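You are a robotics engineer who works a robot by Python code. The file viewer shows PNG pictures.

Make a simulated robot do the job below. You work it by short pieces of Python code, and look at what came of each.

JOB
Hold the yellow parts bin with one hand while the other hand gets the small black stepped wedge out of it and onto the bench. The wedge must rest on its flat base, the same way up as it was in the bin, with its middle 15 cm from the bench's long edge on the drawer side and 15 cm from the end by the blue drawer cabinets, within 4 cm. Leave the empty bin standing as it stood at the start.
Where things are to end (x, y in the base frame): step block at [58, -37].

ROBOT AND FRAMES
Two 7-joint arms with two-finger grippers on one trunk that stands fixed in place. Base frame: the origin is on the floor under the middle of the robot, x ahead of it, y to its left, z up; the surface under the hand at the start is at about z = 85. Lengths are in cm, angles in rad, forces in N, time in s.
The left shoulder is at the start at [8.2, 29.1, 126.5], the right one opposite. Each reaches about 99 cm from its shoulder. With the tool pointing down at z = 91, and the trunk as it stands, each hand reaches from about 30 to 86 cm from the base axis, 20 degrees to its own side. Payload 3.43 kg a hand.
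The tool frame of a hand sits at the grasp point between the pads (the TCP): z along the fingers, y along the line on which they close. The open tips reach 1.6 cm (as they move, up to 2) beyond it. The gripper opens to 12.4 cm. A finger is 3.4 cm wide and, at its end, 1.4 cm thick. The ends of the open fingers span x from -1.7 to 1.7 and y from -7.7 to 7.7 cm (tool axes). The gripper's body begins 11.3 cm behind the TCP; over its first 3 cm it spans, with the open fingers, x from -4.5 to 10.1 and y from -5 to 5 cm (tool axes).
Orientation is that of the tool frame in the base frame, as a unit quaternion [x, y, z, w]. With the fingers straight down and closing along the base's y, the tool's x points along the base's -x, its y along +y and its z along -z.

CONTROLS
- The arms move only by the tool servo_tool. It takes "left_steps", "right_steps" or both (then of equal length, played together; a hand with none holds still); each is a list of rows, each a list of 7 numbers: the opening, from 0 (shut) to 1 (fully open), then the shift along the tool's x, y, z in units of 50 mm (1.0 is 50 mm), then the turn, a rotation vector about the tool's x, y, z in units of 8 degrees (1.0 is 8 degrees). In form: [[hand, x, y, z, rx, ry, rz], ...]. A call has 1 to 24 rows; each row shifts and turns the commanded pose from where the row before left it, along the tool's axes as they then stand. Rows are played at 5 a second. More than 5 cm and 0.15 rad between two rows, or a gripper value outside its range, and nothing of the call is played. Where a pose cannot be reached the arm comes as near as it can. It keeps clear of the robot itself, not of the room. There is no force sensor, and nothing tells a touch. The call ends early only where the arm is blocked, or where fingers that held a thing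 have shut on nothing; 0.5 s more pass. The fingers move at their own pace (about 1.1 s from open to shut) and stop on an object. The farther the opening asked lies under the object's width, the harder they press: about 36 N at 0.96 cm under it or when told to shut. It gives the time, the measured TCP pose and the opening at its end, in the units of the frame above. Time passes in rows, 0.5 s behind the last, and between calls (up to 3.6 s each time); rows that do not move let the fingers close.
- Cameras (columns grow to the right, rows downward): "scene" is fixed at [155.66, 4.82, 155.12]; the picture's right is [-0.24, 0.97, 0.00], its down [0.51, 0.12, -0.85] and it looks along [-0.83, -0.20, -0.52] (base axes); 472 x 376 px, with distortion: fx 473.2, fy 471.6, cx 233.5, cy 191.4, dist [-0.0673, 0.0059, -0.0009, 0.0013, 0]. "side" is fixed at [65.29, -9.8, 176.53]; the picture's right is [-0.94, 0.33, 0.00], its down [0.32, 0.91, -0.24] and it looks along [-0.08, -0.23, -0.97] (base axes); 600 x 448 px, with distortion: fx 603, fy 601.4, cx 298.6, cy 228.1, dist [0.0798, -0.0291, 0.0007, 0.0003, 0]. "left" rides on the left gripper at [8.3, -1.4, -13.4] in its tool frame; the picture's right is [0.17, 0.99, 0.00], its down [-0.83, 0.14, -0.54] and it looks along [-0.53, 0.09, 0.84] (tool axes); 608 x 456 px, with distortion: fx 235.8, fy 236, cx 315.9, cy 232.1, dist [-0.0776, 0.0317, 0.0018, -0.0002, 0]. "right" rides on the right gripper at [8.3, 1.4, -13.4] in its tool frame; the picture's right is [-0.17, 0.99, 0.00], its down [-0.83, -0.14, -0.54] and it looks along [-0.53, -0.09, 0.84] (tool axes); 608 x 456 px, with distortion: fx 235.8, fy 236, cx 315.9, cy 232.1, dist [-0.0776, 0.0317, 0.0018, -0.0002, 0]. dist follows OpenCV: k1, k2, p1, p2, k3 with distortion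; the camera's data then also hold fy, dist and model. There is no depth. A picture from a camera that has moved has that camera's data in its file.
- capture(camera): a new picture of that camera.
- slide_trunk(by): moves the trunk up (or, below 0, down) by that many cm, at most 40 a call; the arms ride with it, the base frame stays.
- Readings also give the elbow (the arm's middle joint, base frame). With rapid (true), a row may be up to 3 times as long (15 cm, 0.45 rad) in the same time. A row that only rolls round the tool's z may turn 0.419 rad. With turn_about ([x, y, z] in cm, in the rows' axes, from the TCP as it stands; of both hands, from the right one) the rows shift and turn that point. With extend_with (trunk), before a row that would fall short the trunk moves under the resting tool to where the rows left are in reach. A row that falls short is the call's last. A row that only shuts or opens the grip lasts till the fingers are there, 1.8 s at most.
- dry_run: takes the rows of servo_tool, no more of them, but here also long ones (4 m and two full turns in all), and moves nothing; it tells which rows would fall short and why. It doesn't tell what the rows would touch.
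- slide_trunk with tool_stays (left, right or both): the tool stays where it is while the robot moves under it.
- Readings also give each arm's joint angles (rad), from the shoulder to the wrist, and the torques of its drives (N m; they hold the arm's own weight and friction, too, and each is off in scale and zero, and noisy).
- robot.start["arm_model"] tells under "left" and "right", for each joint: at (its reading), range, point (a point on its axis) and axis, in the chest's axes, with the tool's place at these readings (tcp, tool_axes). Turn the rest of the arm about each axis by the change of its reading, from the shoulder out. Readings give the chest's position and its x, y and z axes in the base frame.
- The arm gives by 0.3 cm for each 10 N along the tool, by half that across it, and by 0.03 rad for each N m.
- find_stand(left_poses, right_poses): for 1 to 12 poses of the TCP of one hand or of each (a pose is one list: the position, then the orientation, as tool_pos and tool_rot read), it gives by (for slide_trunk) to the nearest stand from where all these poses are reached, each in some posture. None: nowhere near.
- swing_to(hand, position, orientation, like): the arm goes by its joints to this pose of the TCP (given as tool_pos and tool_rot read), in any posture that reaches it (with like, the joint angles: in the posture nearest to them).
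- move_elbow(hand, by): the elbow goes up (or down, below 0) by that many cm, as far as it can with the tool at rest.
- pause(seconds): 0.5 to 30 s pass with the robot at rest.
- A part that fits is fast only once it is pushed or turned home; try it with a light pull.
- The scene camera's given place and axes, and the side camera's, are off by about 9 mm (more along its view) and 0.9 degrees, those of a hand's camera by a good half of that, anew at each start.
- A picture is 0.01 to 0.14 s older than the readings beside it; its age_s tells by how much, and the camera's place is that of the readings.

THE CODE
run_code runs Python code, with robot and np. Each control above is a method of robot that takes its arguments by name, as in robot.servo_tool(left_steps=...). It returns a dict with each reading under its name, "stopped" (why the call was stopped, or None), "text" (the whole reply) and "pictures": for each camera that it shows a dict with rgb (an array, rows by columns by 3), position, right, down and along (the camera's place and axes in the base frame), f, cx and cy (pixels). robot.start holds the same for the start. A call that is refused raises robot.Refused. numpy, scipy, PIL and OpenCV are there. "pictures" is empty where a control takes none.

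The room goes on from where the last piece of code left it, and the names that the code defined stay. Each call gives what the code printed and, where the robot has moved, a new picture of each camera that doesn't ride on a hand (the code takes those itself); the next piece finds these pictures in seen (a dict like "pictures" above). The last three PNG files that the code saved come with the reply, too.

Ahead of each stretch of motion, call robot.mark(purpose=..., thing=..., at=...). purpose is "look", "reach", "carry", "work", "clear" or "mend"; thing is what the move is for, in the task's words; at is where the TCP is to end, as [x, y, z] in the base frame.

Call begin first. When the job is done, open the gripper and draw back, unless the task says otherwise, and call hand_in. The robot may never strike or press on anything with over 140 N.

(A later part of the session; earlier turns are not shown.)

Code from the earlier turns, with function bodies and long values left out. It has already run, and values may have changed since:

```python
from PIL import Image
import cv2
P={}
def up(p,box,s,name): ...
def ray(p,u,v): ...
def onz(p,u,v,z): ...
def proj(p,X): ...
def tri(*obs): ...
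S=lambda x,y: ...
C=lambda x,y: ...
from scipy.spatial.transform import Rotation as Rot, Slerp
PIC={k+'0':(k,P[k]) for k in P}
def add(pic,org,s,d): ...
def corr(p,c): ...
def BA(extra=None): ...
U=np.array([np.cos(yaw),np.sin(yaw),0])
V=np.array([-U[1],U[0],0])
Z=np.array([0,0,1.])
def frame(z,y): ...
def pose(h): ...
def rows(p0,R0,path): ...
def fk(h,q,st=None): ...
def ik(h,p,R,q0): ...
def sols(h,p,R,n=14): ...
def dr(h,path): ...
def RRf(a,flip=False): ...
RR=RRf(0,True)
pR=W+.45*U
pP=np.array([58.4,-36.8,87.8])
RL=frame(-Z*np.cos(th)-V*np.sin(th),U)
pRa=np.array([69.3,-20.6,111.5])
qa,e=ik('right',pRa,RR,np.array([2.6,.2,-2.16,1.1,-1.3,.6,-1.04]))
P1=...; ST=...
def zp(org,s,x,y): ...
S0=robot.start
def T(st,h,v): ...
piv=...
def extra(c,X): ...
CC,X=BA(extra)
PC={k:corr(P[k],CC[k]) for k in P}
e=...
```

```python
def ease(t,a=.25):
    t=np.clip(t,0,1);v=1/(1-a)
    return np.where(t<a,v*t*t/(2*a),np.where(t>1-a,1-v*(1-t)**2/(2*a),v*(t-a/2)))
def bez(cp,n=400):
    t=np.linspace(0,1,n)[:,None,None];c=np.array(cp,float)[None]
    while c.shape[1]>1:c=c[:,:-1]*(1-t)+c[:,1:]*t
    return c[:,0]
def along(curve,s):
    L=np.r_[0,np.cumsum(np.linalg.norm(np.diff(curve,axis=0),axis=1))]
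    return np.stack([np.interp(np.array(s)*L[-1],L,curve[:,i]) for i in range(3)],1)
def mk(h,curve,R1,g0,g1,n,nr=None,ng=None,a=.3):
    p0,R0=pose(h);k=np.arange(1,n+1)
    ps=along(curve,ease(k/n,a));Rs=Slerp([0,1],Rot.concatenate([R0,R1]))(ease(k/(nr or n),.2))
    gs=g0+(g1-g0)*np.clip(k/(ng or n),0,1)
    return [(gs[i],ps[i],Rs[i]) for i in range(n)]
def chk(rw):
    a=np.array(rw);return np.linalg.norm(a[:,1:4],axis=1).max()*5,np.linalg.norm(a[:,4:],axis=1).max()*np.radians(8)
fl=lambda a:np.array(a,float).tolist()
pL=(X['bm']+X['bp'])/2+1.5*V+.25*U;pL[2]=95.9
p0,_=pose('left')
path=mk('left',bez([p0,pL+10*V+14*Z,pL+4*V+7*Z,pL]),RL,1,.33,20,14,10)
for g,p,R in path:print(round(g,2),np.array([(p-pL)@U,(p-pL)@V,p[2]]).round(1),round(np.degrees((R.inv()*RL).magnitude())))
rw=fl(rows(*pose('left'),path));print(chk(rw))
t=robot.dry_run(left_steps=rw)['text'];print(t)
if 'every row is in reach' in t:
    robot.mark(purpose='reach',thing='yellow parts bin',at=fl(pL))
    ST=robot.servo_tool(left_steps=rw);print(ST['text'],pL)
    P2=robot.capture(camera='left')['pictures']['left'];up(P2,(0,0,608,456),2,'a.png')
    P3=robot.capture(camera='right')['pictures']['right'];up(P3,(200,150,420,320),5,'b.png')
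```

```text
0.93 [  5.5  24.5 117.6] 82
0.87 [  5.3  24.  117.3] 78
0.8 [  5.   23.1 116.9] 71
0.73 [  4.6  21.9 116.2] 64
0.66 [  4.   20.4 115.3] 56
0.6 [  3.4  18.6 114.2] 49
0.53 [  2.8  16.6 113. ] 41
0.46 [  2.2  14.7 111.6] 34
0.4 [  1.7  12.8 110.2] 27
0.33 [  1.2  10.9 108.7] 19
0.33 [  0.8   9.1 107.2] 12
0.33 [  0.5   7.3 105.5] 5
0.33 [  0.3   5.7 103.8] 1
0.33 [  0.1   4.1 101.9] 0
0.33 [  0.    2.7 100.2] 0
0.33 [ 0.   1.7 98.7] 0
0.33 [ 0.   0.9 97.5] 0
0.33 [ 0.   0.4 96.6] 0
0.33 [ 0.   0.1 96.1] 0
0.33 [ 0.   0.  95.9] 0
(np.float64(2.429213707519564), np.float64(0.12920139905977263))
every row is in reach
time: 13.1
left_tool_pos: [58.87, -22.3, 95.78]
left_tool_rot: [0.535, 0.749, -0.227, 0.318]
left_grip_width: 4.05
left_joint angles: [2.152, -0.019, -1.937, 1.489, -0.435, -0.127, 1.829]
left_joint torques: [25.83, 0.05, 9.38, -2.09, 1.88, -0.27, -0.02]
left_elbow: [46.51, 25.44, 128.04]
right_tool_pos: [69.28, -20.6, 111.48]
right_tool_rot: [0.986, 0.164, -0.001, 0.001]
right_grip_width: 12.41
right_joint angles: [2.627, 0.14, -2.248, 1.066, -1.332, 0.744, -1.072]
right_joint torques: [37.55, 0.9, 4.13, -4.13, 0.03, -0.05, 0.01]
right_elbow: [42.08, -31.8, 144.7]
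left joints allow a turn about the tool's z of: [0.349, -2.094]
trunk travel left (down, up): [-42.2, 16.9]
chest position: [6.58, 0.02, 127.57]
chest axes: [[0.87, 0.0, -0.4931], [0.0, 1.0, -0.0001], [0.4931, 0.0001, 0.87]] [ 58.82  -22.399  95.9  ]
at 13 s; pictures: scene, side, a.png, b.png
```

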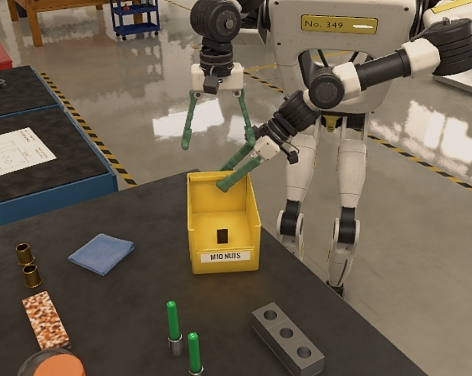

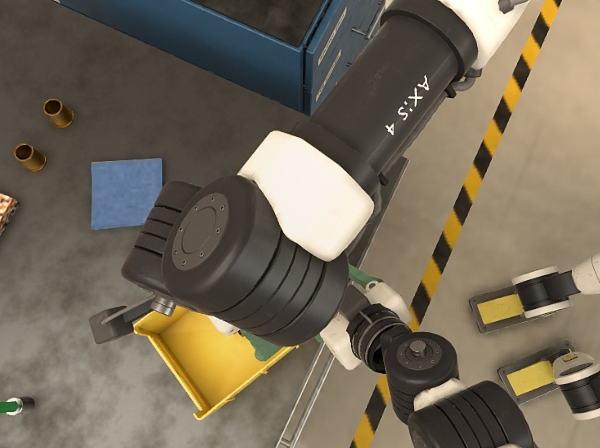

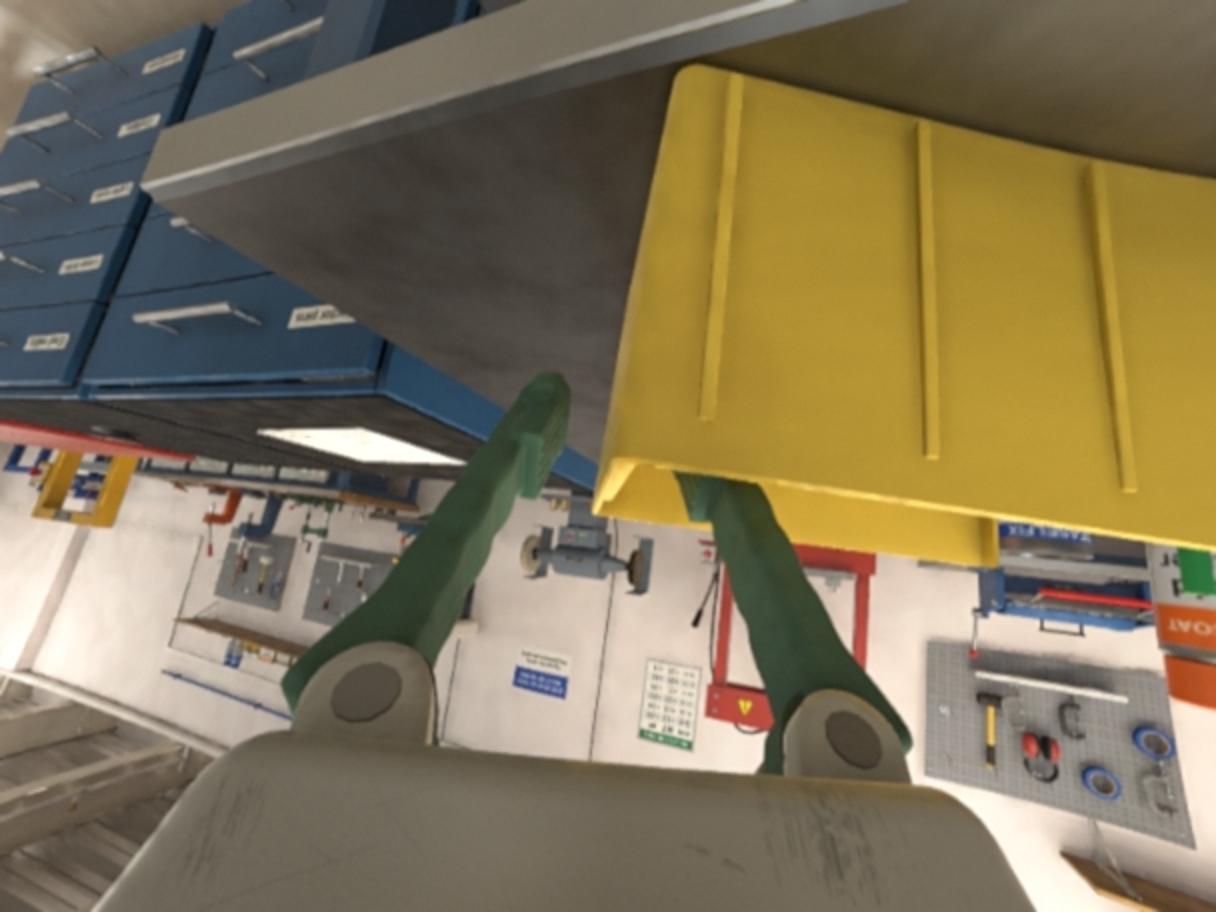

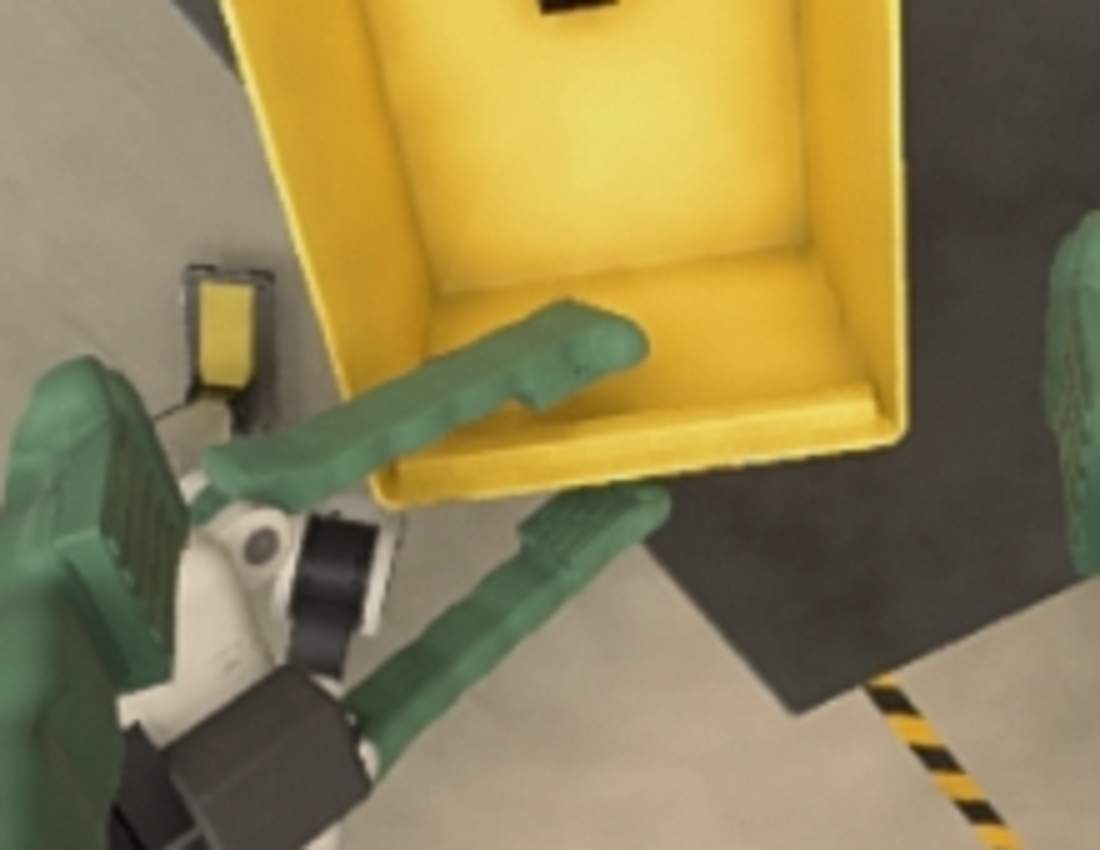

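```python
robot.mark(purpose='reach',thing='yellow parts bin',at=fl(pL))
ST=robot.servo_tool(left_steps=[[g,0,0,0,0,0,0] for g in(.13,0)]);print(ST['text'])
P2=robot.capture(camera='left')['pictures']['left'];up(P2,(0,0,608,456),2,'a.png')
P3=robot.capture(camera='right')['pictures']['right'];up(P3,(200,10,400,310),5,'b.png')
```

```text
time: 14.7
left_tool_pos: [58.85, -22.32, 95.76]
left_tool_rot: [0.538, 0.747, -0.227, 0.319]
left_grip_width: 0.33
left_joint angles: [2.152, -0.019, -1.941, 1.489, -0.433, -0.127, 1.824]
left_joint torques: [26.34, 0.37, 9.53, -2.65, 1.9, -0.38, 0.21]
left_elbow: [46.55, 25.28, 127.87]
right_tool_pos: [69.28, -20.62, 111.48]
right_tool_rot: [0.986, 0.164, -0.001, 0.001]
right_grip_width: 12.41
right_joint angles: [2.627, 0.14, -2.248, 1.066, -1.332, 0.744, -1.072]
right_joint torques: [38.12, 1.29, 4.0, -4.22, 0.07, -0.06, -0.01]
right_elbow: [42.08, -31.8, 144.7]
left joints allow a turn about the tool's z of: [0.349, -2.094]
trunk travel left (down, up): [-42.2, 16.9]
chest position: [6.57, -0.0, 127.57]
chest axes: [[0.87, 0.0, -0.4931], [0.0, 1.0, 0.0001], [0.4931, -0.0001, 0.87]]
at 15 s; pictures: scene, side, a.png, b.png
```

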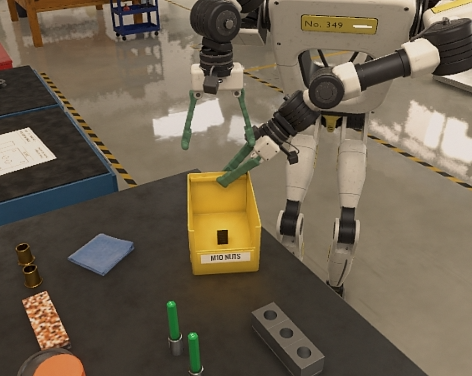

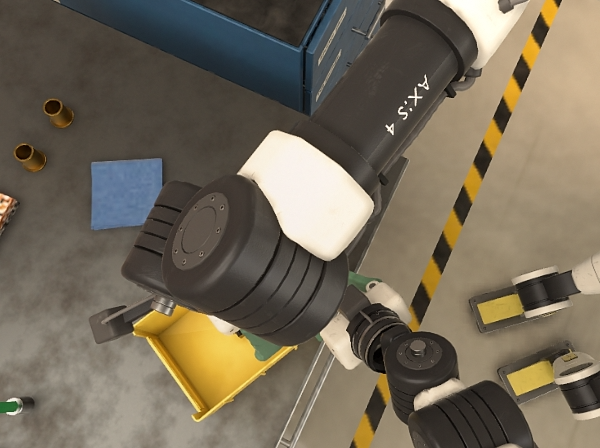

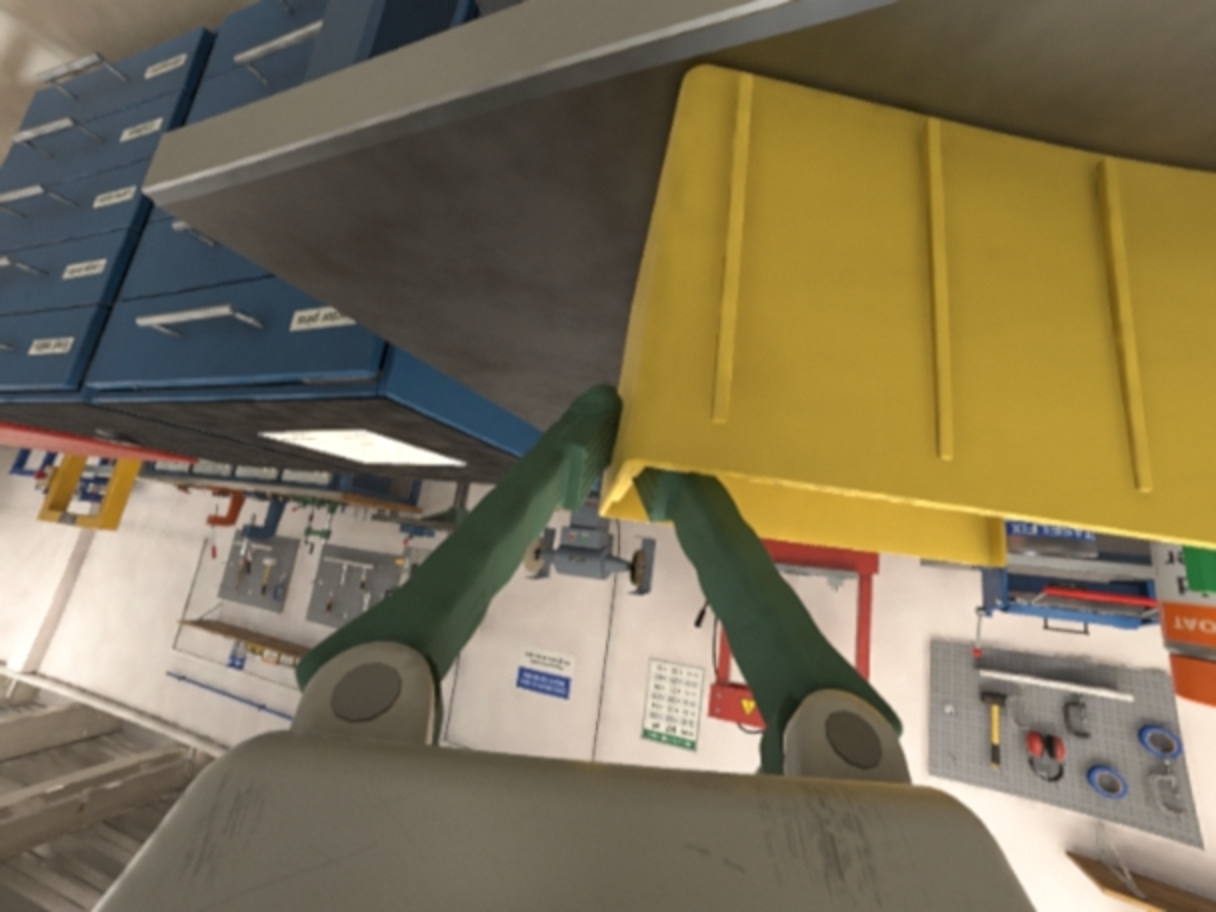

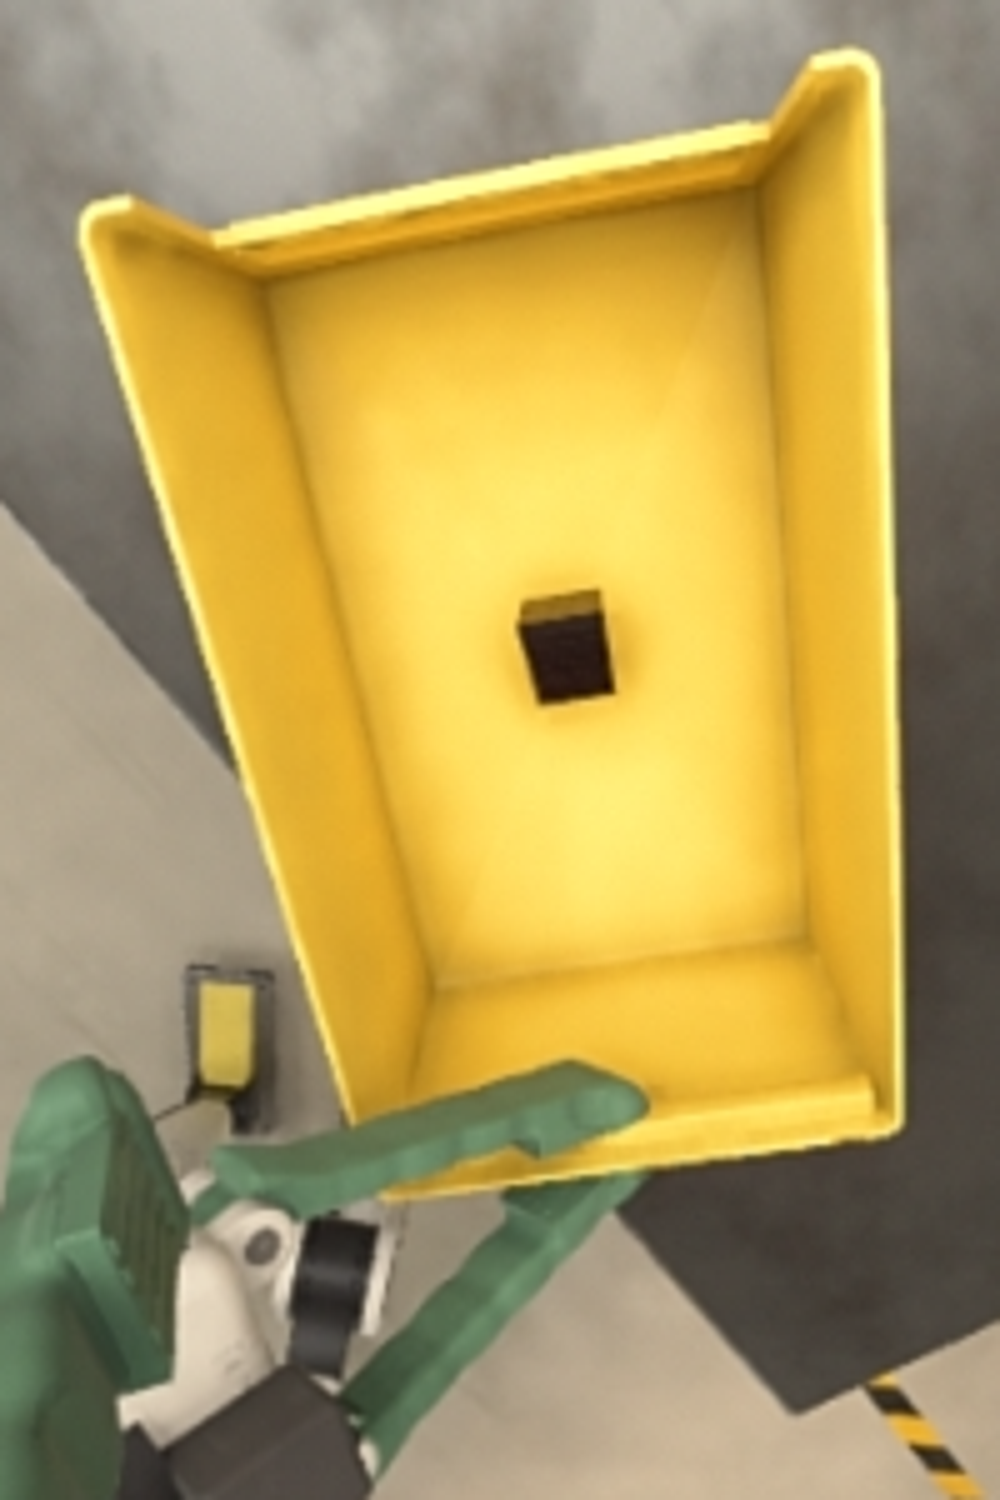

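```python
pc=corr(P3,CC['right'])
c=np.array([onz(pc,*zp((200,10),5,*a),z) for a,z in(((521,600),85.4),((600,589),85.4),((538,705),85.65),((615,693),85.65))])
W=c.mean(0);print(c,W)
pR=W+.4*U;pR[2]=87.8
p0,_=pose('right')
path=mk('right',bez([p0,pR+16*Z,pR+8*Z,pR]),RR,1,.42,15,ng=5)
rw=fl(rows(*pose('right'),path));print(chk(rw),[round(p[1][2]) for p in path])
t=robot.dry_run(right_steps=rw)['text'];print(t)
pP=np.array([58.1,-36.85,87.4])+.4*U
t2=dr('right',[(.4,p,RR) for p in(pR,pR+Z*14.5,pP+Z*15,pP)]);print(t2)
if 'every row is in reach' in t and 'every row is in reach' in t2:
    robot.mark(purpose='reach',thing='black stepped wedge',at=fl(pR))
    ST=robot.servo_tool(right_steps=rw);print(ST['text'],pR)
    P4=robot.capture(camera='right')['pictures']['right'];up(P4,(0,0,608,456),2,'a.png')
    up(robot.capture(camera='scene')['pictures']['scene'],(160,125,310,285),6,'b.png')
```

```text
[[ 71.326 -18.32   85.4  ]
 [ 72.055 -20.668  85.4  ]
 [ 68.293 -19.325  85.65 ]
 [ 69.082 -21.685  85.65 ]] [ 70.189 -19.999  85.525]
(np.float64(2.2633472398961914), np.float64(0.0002365718468438067)) [111, 110, 109, 108, 105, 103, 101, 99, 96, 94, 92, 90, 89, 88, 88]
every row is in reach
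every row is in reach
time: 18.0
left_tool_pos: [58.84, -22.33, 95.76]
left_tool_rot: [0.537, 0.747, -0.226, 0.319]
left_grip_width: 0.33
left_joint angles: [2.162, -0.021, -1.943, 1.492, -0.431, -0.126, 1.831]
left_joint torques: [26.57, 0.36, 9.61, -3.18, 1.19, -0.15, 0.36]
left_elbow: [46.74, 25.39, 127.98]
right_tool_pos: [70.62, -19.77, 87.78]
right_tool_rot: [0.986, 0.165, 0.001, 0.001]
right_grip_width: 5.19
right_joint angles: [2.227, 0.152, -2.213, 1.016, -1.093, 0.429, -0.976]
right_joint torques: [41.33, 0.63, 4.85, -2.95, 0.17, -0.18, 0.01]
right_elbow: [46.9, -32.57, 129.67]
right joints allow a turn about the tool's z of: [4.189, -2.269]
trunk travel left (down, up): [-42.2, 16.9]
chest position: [6.63, 0.02, 127.22]
chest axes: [[0.8687, 0.0, -0.4953], [0.0, 1.0, 0.0], [0.4953, 0.0, 0.8687]] [ 70.567 -19.87   87.8  ]
at 18 s; pictures: scene, side, a.png, b.png
```

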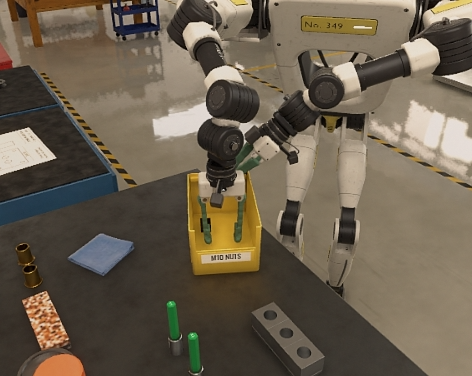

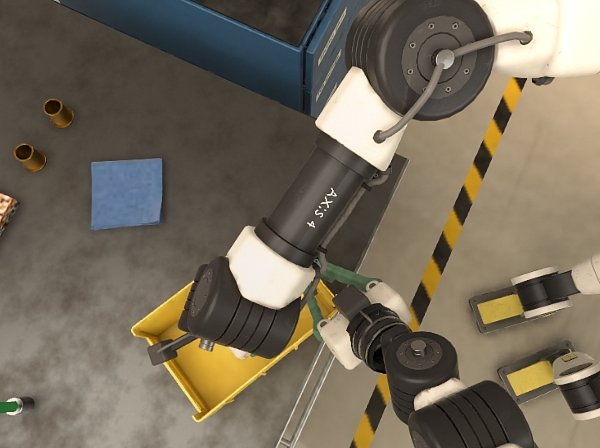

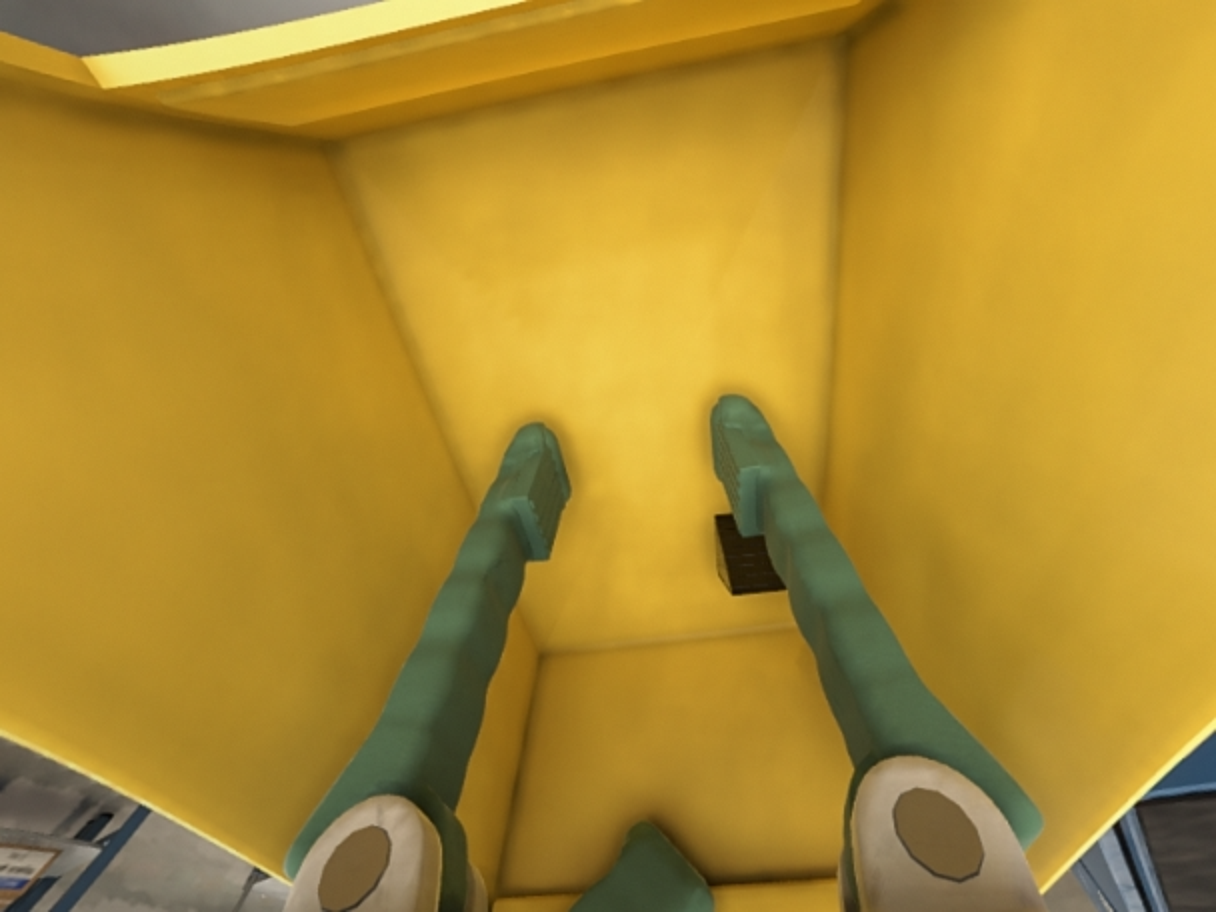

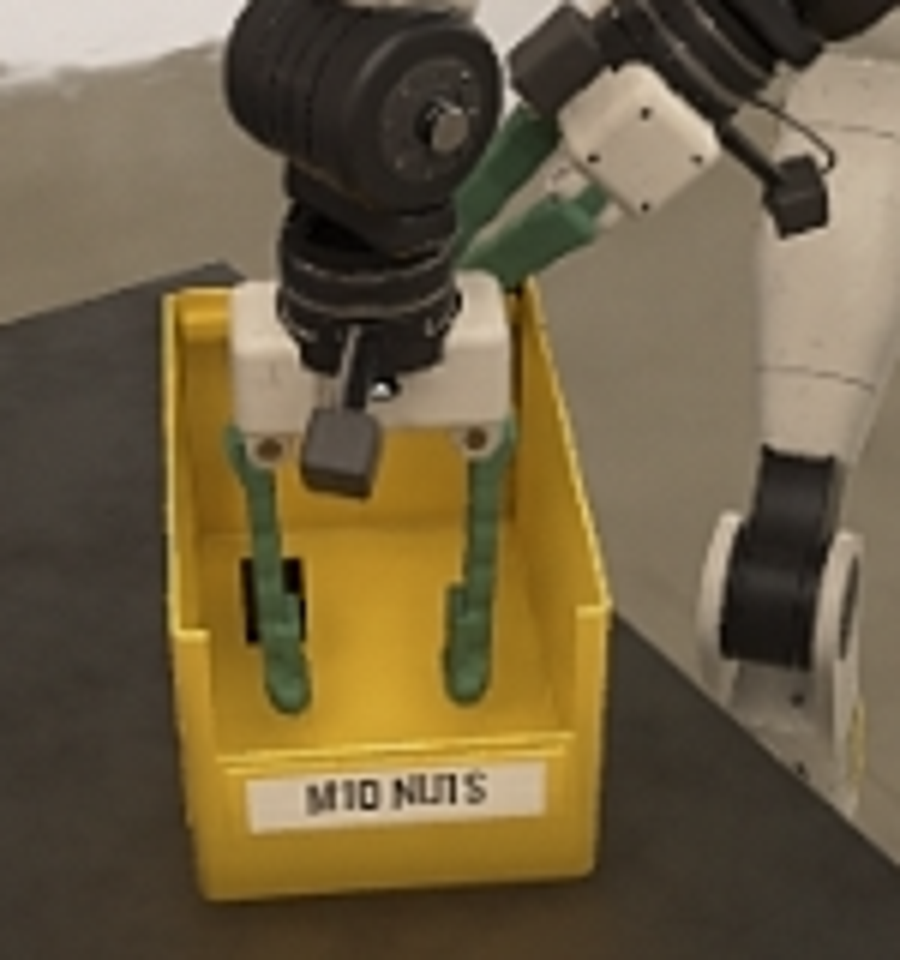

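```python
P4=robot.capture(camera='right')['pictures']['right']
P5=robot.capture(camera='scene')['pictures']['scene']
def upg(p,box,s,name,g=.6):
    q=dict(rgb=((p['rgb']/255.)**g*255).astype(np.uint8));up(q,box,s,name)
upg(P4,(340,240,410,310),14,'a.png')
upg(P5,(190,208,230,250),22,'b.png')
```

```text
at 18 s; pictures: a.png, b.png
```

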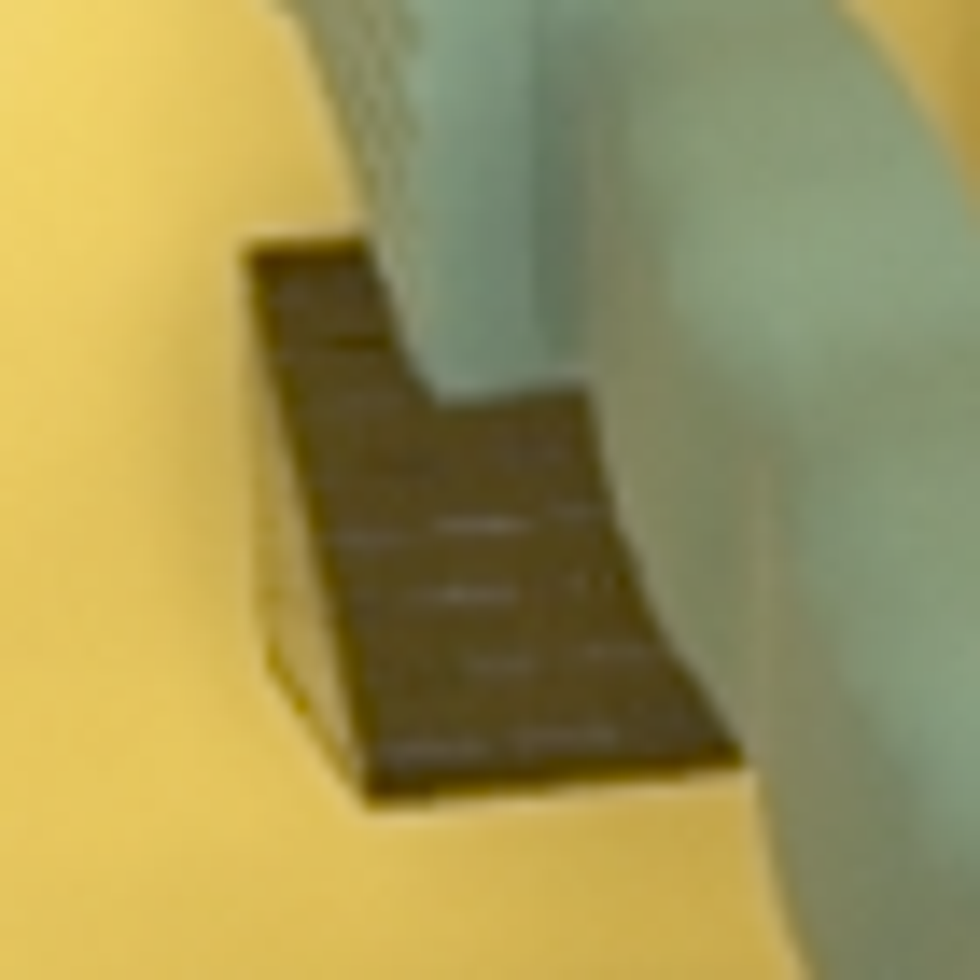

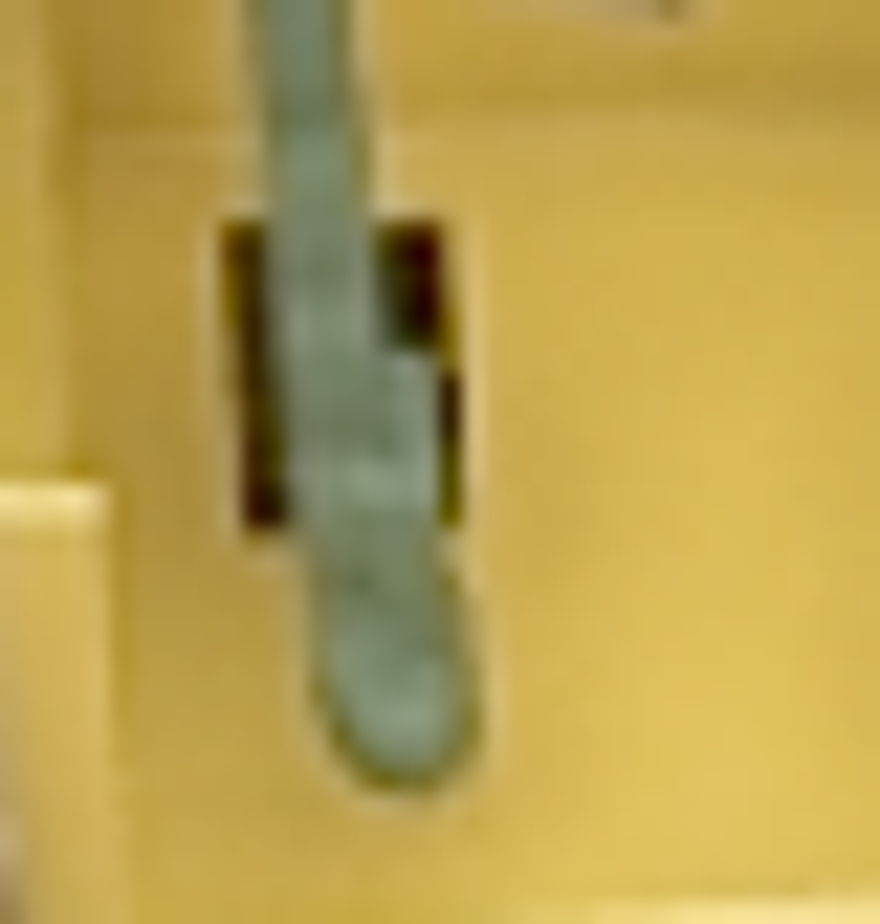

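```python
pc=corr(P4,CC['right']);ps=corr(P5,CC['scene'])
B0=(X['bm']+X['bp'])/2+.3*U+.05*V
def buv(p):return np.array([(p-B0)@U,(p-B0)@V,p[2]]).round(2)
r_=lambda x,y:zp((340,240),14,x,y);s_=lambda x,y:zp((190,208),22,x,y)
a,e=tri((pc,*r_(243,245)),(ps,*s_(463,527)));print('base +v',a,buv(a),e)
b,e=tri((pc,*r_(366,808)),(ps,*s_(445,217)));print('top +v',b,buv(b),e)
for n,p in(('base front +v',onz(pc,*r_(243,245),85.4)),('base rear +v',onz(pc,*r_(264,655),85.5)),('top +v',onz(pc,*r_(366,808),89.4)),('top edge',onz(pc,*r_(745,768),89.4)),
 ('scene top -v',onz(ps,*s_(221,220),89.4)),('scene top +v',onz(ps,*s_(445,217),89.4)),('scene base -v',onz(ps,*s_(243,535),85.4)),
 ('floor back +v',onz(pc,*zp((0,0),2,540,655),85.4)),('floor -v wall',onz(pc,*zp((0,0),2,826,480),85.4)),('floor -v front',onz(pc,*zp((0,0),2,845,35),85.4)),('floor +v front',onz(pc,*zp((0,0),2,328,143),85.4)),
 ('rim -v',onz(pc,*zp((0,0),2,1045,885),97.3)),('rim -v',onz(pc,*zp((0,0),2,1200,735),97.3)),('rim +v',onz(pc,*zp((0,0),2,280,872),97.3))):print(n,p.round(2),buv(p))
print('tcp',buv(pose('right')[0]),buv(pose('left')[0]))
```

```text
base +v [ 67.46 -23.73  85.18] [ 7.69 -2.61 85.18] [0.03, 0.03]
top +v [ 67.07 -23.89  89.12] [ 7.27 -2.63 89.12] [0.02, 0.02]
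base front +v [ 67.62 -23.67  85.4 ] [ 7.86 -2.61 85.4 ]
base rear +v [ 64.49 -24.66  85.5 ] [ 4.58 -2.53 85.5 ]
top +v [ 67.34 -23.78  89.4 ] [ 7.57 -2.61 89.4 ]
top edge [ 67.91 -25.53  89.4 ] [ 7.53 -4.46 89.4 ]
scene top -v [ 68.07 -26.12  89.4 ] [ 7.49 -5.07 89.4 ]
scene top +v [ 67.46 -23.76  89.4 ] [ 7.68 -2.63 89.4 ]
scene base -v [ 68.44 -25.95  85.4 ] [ 7.91 -5.02 85.4 ]
floor back +v [ 57.01 -17.25  85.4 ] [-0.09  6.91 85.4 ]
floor -v wall [ 70.03 -27.57  85.4 ] [ 8.88 -7.08 85.4 ]
floor -v front [ 82.77 -22.97  85.4 ] [22.42 -6.85 85.4 ]
floor +v front [ 78.29 -10.03  85.4 ] [22.38  6.85 85.4 ]
rim -v [ 68.48 -28.61  97.3 ] [ 7.08 -7.55 97.3 ]
rim -v [ 74.13 -26.7   97.3 ] [13.04 -7.58 97.3 ]
rim +v [ 66.53 -13.48  97.3 ] [10.14  7.39 97.3 ]
tcp [11.97  0.12 87.78] [-0.01  1.51 95.76]
at 18 s; pictures: none, as the robot has not moved
```

```python
# average a few frames, and resample on the finger's plane (v,z)
def avg(cam,n=6):
    L=[robot.capture(camera=cam)['pictures'][cam] for i in range(n)]
    p=dict(L[0]);p['rgb']=np.mean([l['rgb'] for l in L],0).astype(np.uint8);return p
P5=avg('scene');ps=corr(P5,CC['scene'])
def rect(p,u,vr,zr,s=60,g=.7):
    v=np.arange(vr[0],vr[1],1/s);z=np.arange(zr[1],zr[0],-1/s)
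    vv,zz=np.meshgrid(v[::10],z[::10])
    pts=B0*[1,1,0]+u*U+vv.reshape(-1,1)*V+zz.reshape(-1,1)*Z
    m=proj(p,pts).reshape(*vv.shape,2).astype(np.float32)
    from scipy.ndimage import map_coordinates
    I,J=np.meshgrid(np.arange(len(z))/10,np.arange(len(v))/10,indexing='ij')
    mx=[map_coordinates(m[...,k],[I,J],order=1,mode='nearest') for k in(0,1)]
    im=cv2.remap(((p['rgb']/255.)**g*255).astype(np.uint8),mx[0],mx[1],cv2.INTER_CUBIC)
    for a in range(int(np.ceil(vr[0])),int(vr[1])+1):
        x=int((a-vr[0])*s);cv2.putText(im,str(a),(x-8,14),0,.5,(0,0,255),1)
        for b in range(int(np.ceil(zr[0])),int(zr[1])+1):
            y=int((zr[1]-b)*s);cv2.circle(im,(x,y),2,(255,0,0),-1);cv2.putText(im,str(b),(2,y+4),0,.5,(0,0,255),1)
    return Image.fromarray(im)
rect(ps,12,(-9,8),(83,101)).save('a.png')
rect(ps,7.7,(-9,2),(83,93),90).save('b.png')
P4=avg('right',3);pc=corr(P4,CC['right'])
upg(P4,(230,185,430,305),7,'c.png',.7)
```

```text
at 18 s; pictures: a.png, b.png, c.png
```

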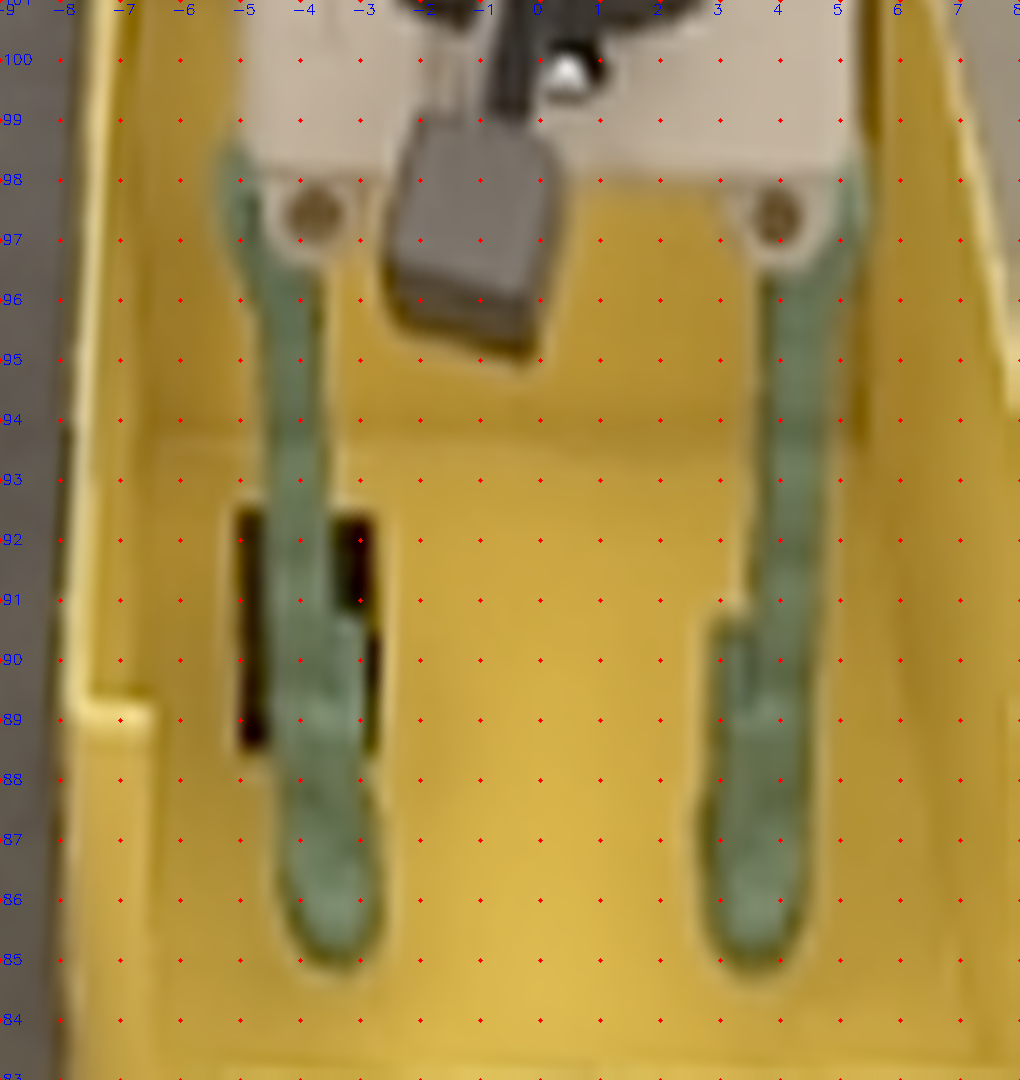

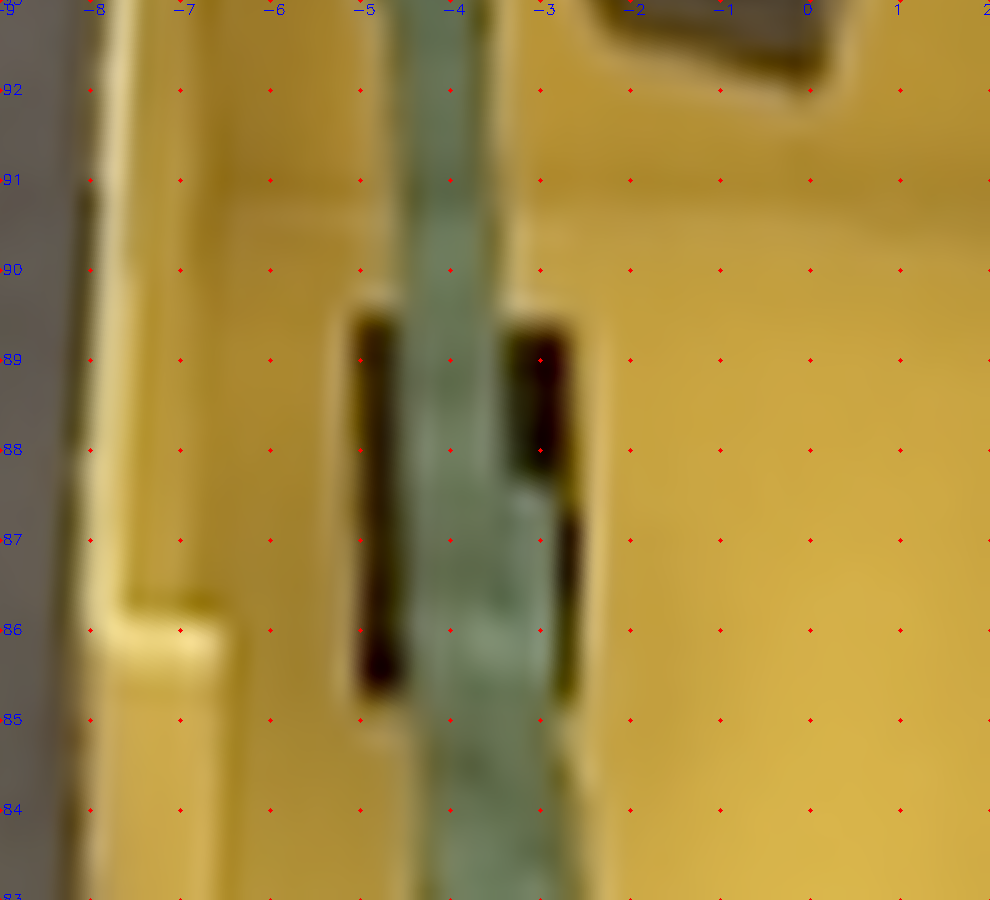

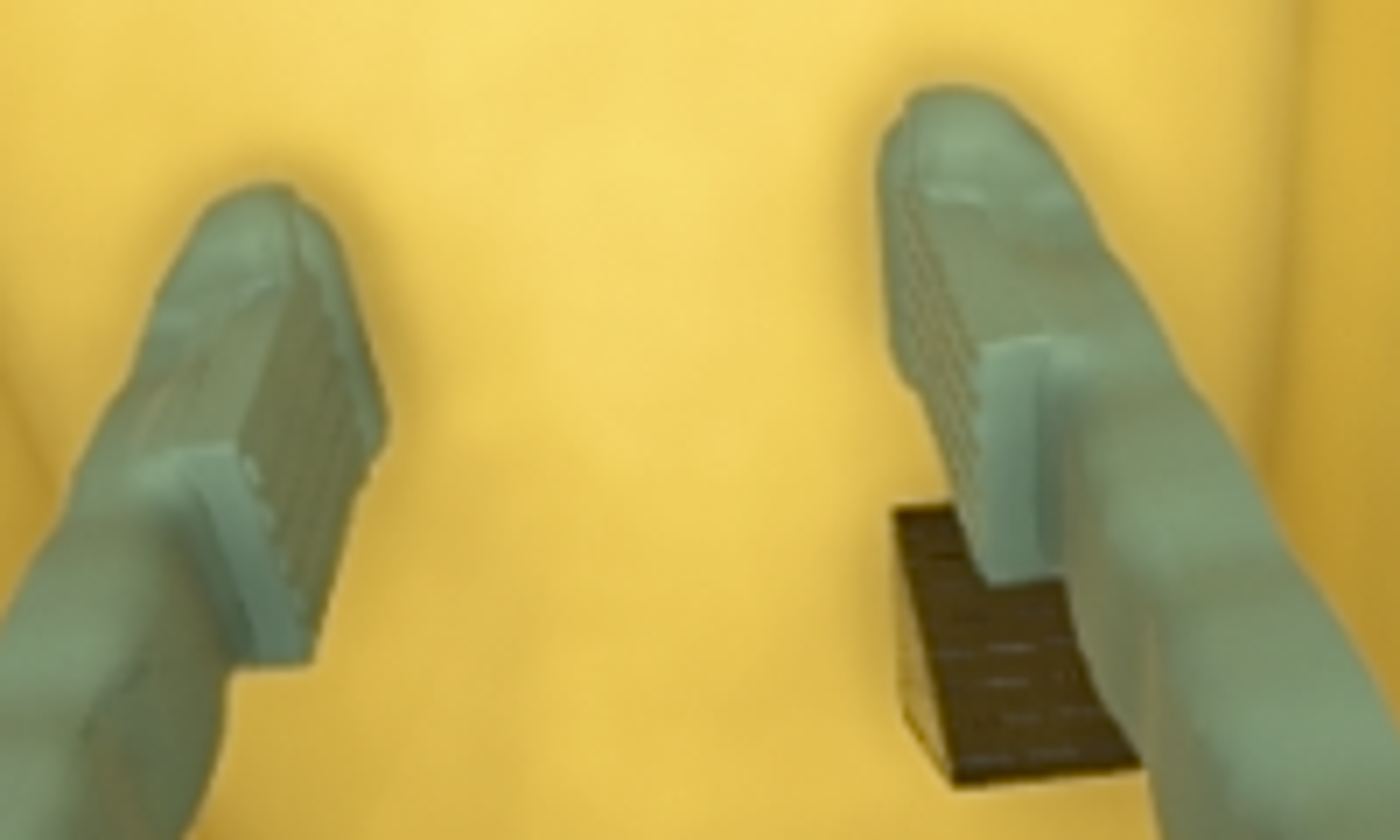

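```python
def uvz(u,v,z):return B0*[1,1,0]+u*U+v*V+z*Z
RR2=RRf(7,True)
pA=uvz(10.3,-1.72,87.85);pG=uvz(6.85,-1.72,87.8)
G=6.9/12.4
pP=np.array([58.1,-36.85,87.4])+.7*U
t2=dr('right',[(G,p,RR2) for p in(pA,pG,pG+Z*14.5+U,pP+Z*15,pP)]);print(t2)
p0,_=pose('right')
path=mk('right',bez([p0,uvz(11.6,-1.72,87.85),pA]),RR2,.42,G,6,ng=3)
rw=fl(rows(*pose('right'),path));print(chk(rw))
t=robot.dry_run(right_steps=rw)['text'];print(t)
if 'every row is in reach' in t and 'every row is in reach' in t2:
    robot.mark(purpose='mend',thing='black stepped wedge',at=fl(pG))
    ST=robot.servo_tool(right_steps=rw);print(ST['text'],buv(pose('right')[0]))
    P4=avg('right',3);pc=corr(P4,CC['right']);up(P4,(0,0,608,456),2,'a.png')
    upg(P4,(280,180,420,310),8,'c.png',.7)
    P5=avg('scene');ps=corr(P5,CC['scene']);rect(ps,9,(-9,8),(83,101)).save('b.png')
```

```text
every row is in reach
(np.float64(0.6450775761963752), np.float64(0.0258024301710011))
every row is in reach
time: 19.5
left_tool_pos: [58.86, -22.32, 95.76]
left_tool_rot: [0.538, 0.747, -0.226, 0.318]
left_grip_width: 0.33
left_joint angles: [2.161, -0.019, -1.941, 1.492, -0.433, -0.126, 1.831]
left_joint torques: [25.72, 1.4, 9.99, -2.28, 2.09, -0.44, 0.17]
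left_elbow: [46.74, 25.39, 127.98]
right_tool_pos: [69.75, -22.09, 87.87]
right_tool_rot: [0.985, 0.165, -0.056, 0.007]
right_grip_width: 6.94
right_joint angles: [2.21, 0.08, -2.314, 0.85, -1.171, 0.62, -1.094]
right_joint torques: [41.64, 0.3, 3.6, -3.66, -0.41, -0.07, 0.01]
right_elbow: [47.03, -29.98, 128.54]
right joints allow a turn about the tool's z of: [4.363, -2.094]
trunk travel left (down, up): [-42.2, 16.9]
chest position: [6.63, 0.02, 127.22]
chest axes: [[0.8687, 0.0, -0.4953], [0.0, 1.0, 0.0], [0.4953, 0.0, 0.8687]] [10.39 -1.8  87.87]
at 20 s; pictures: scene, side, a.png, c.png, b.png
```

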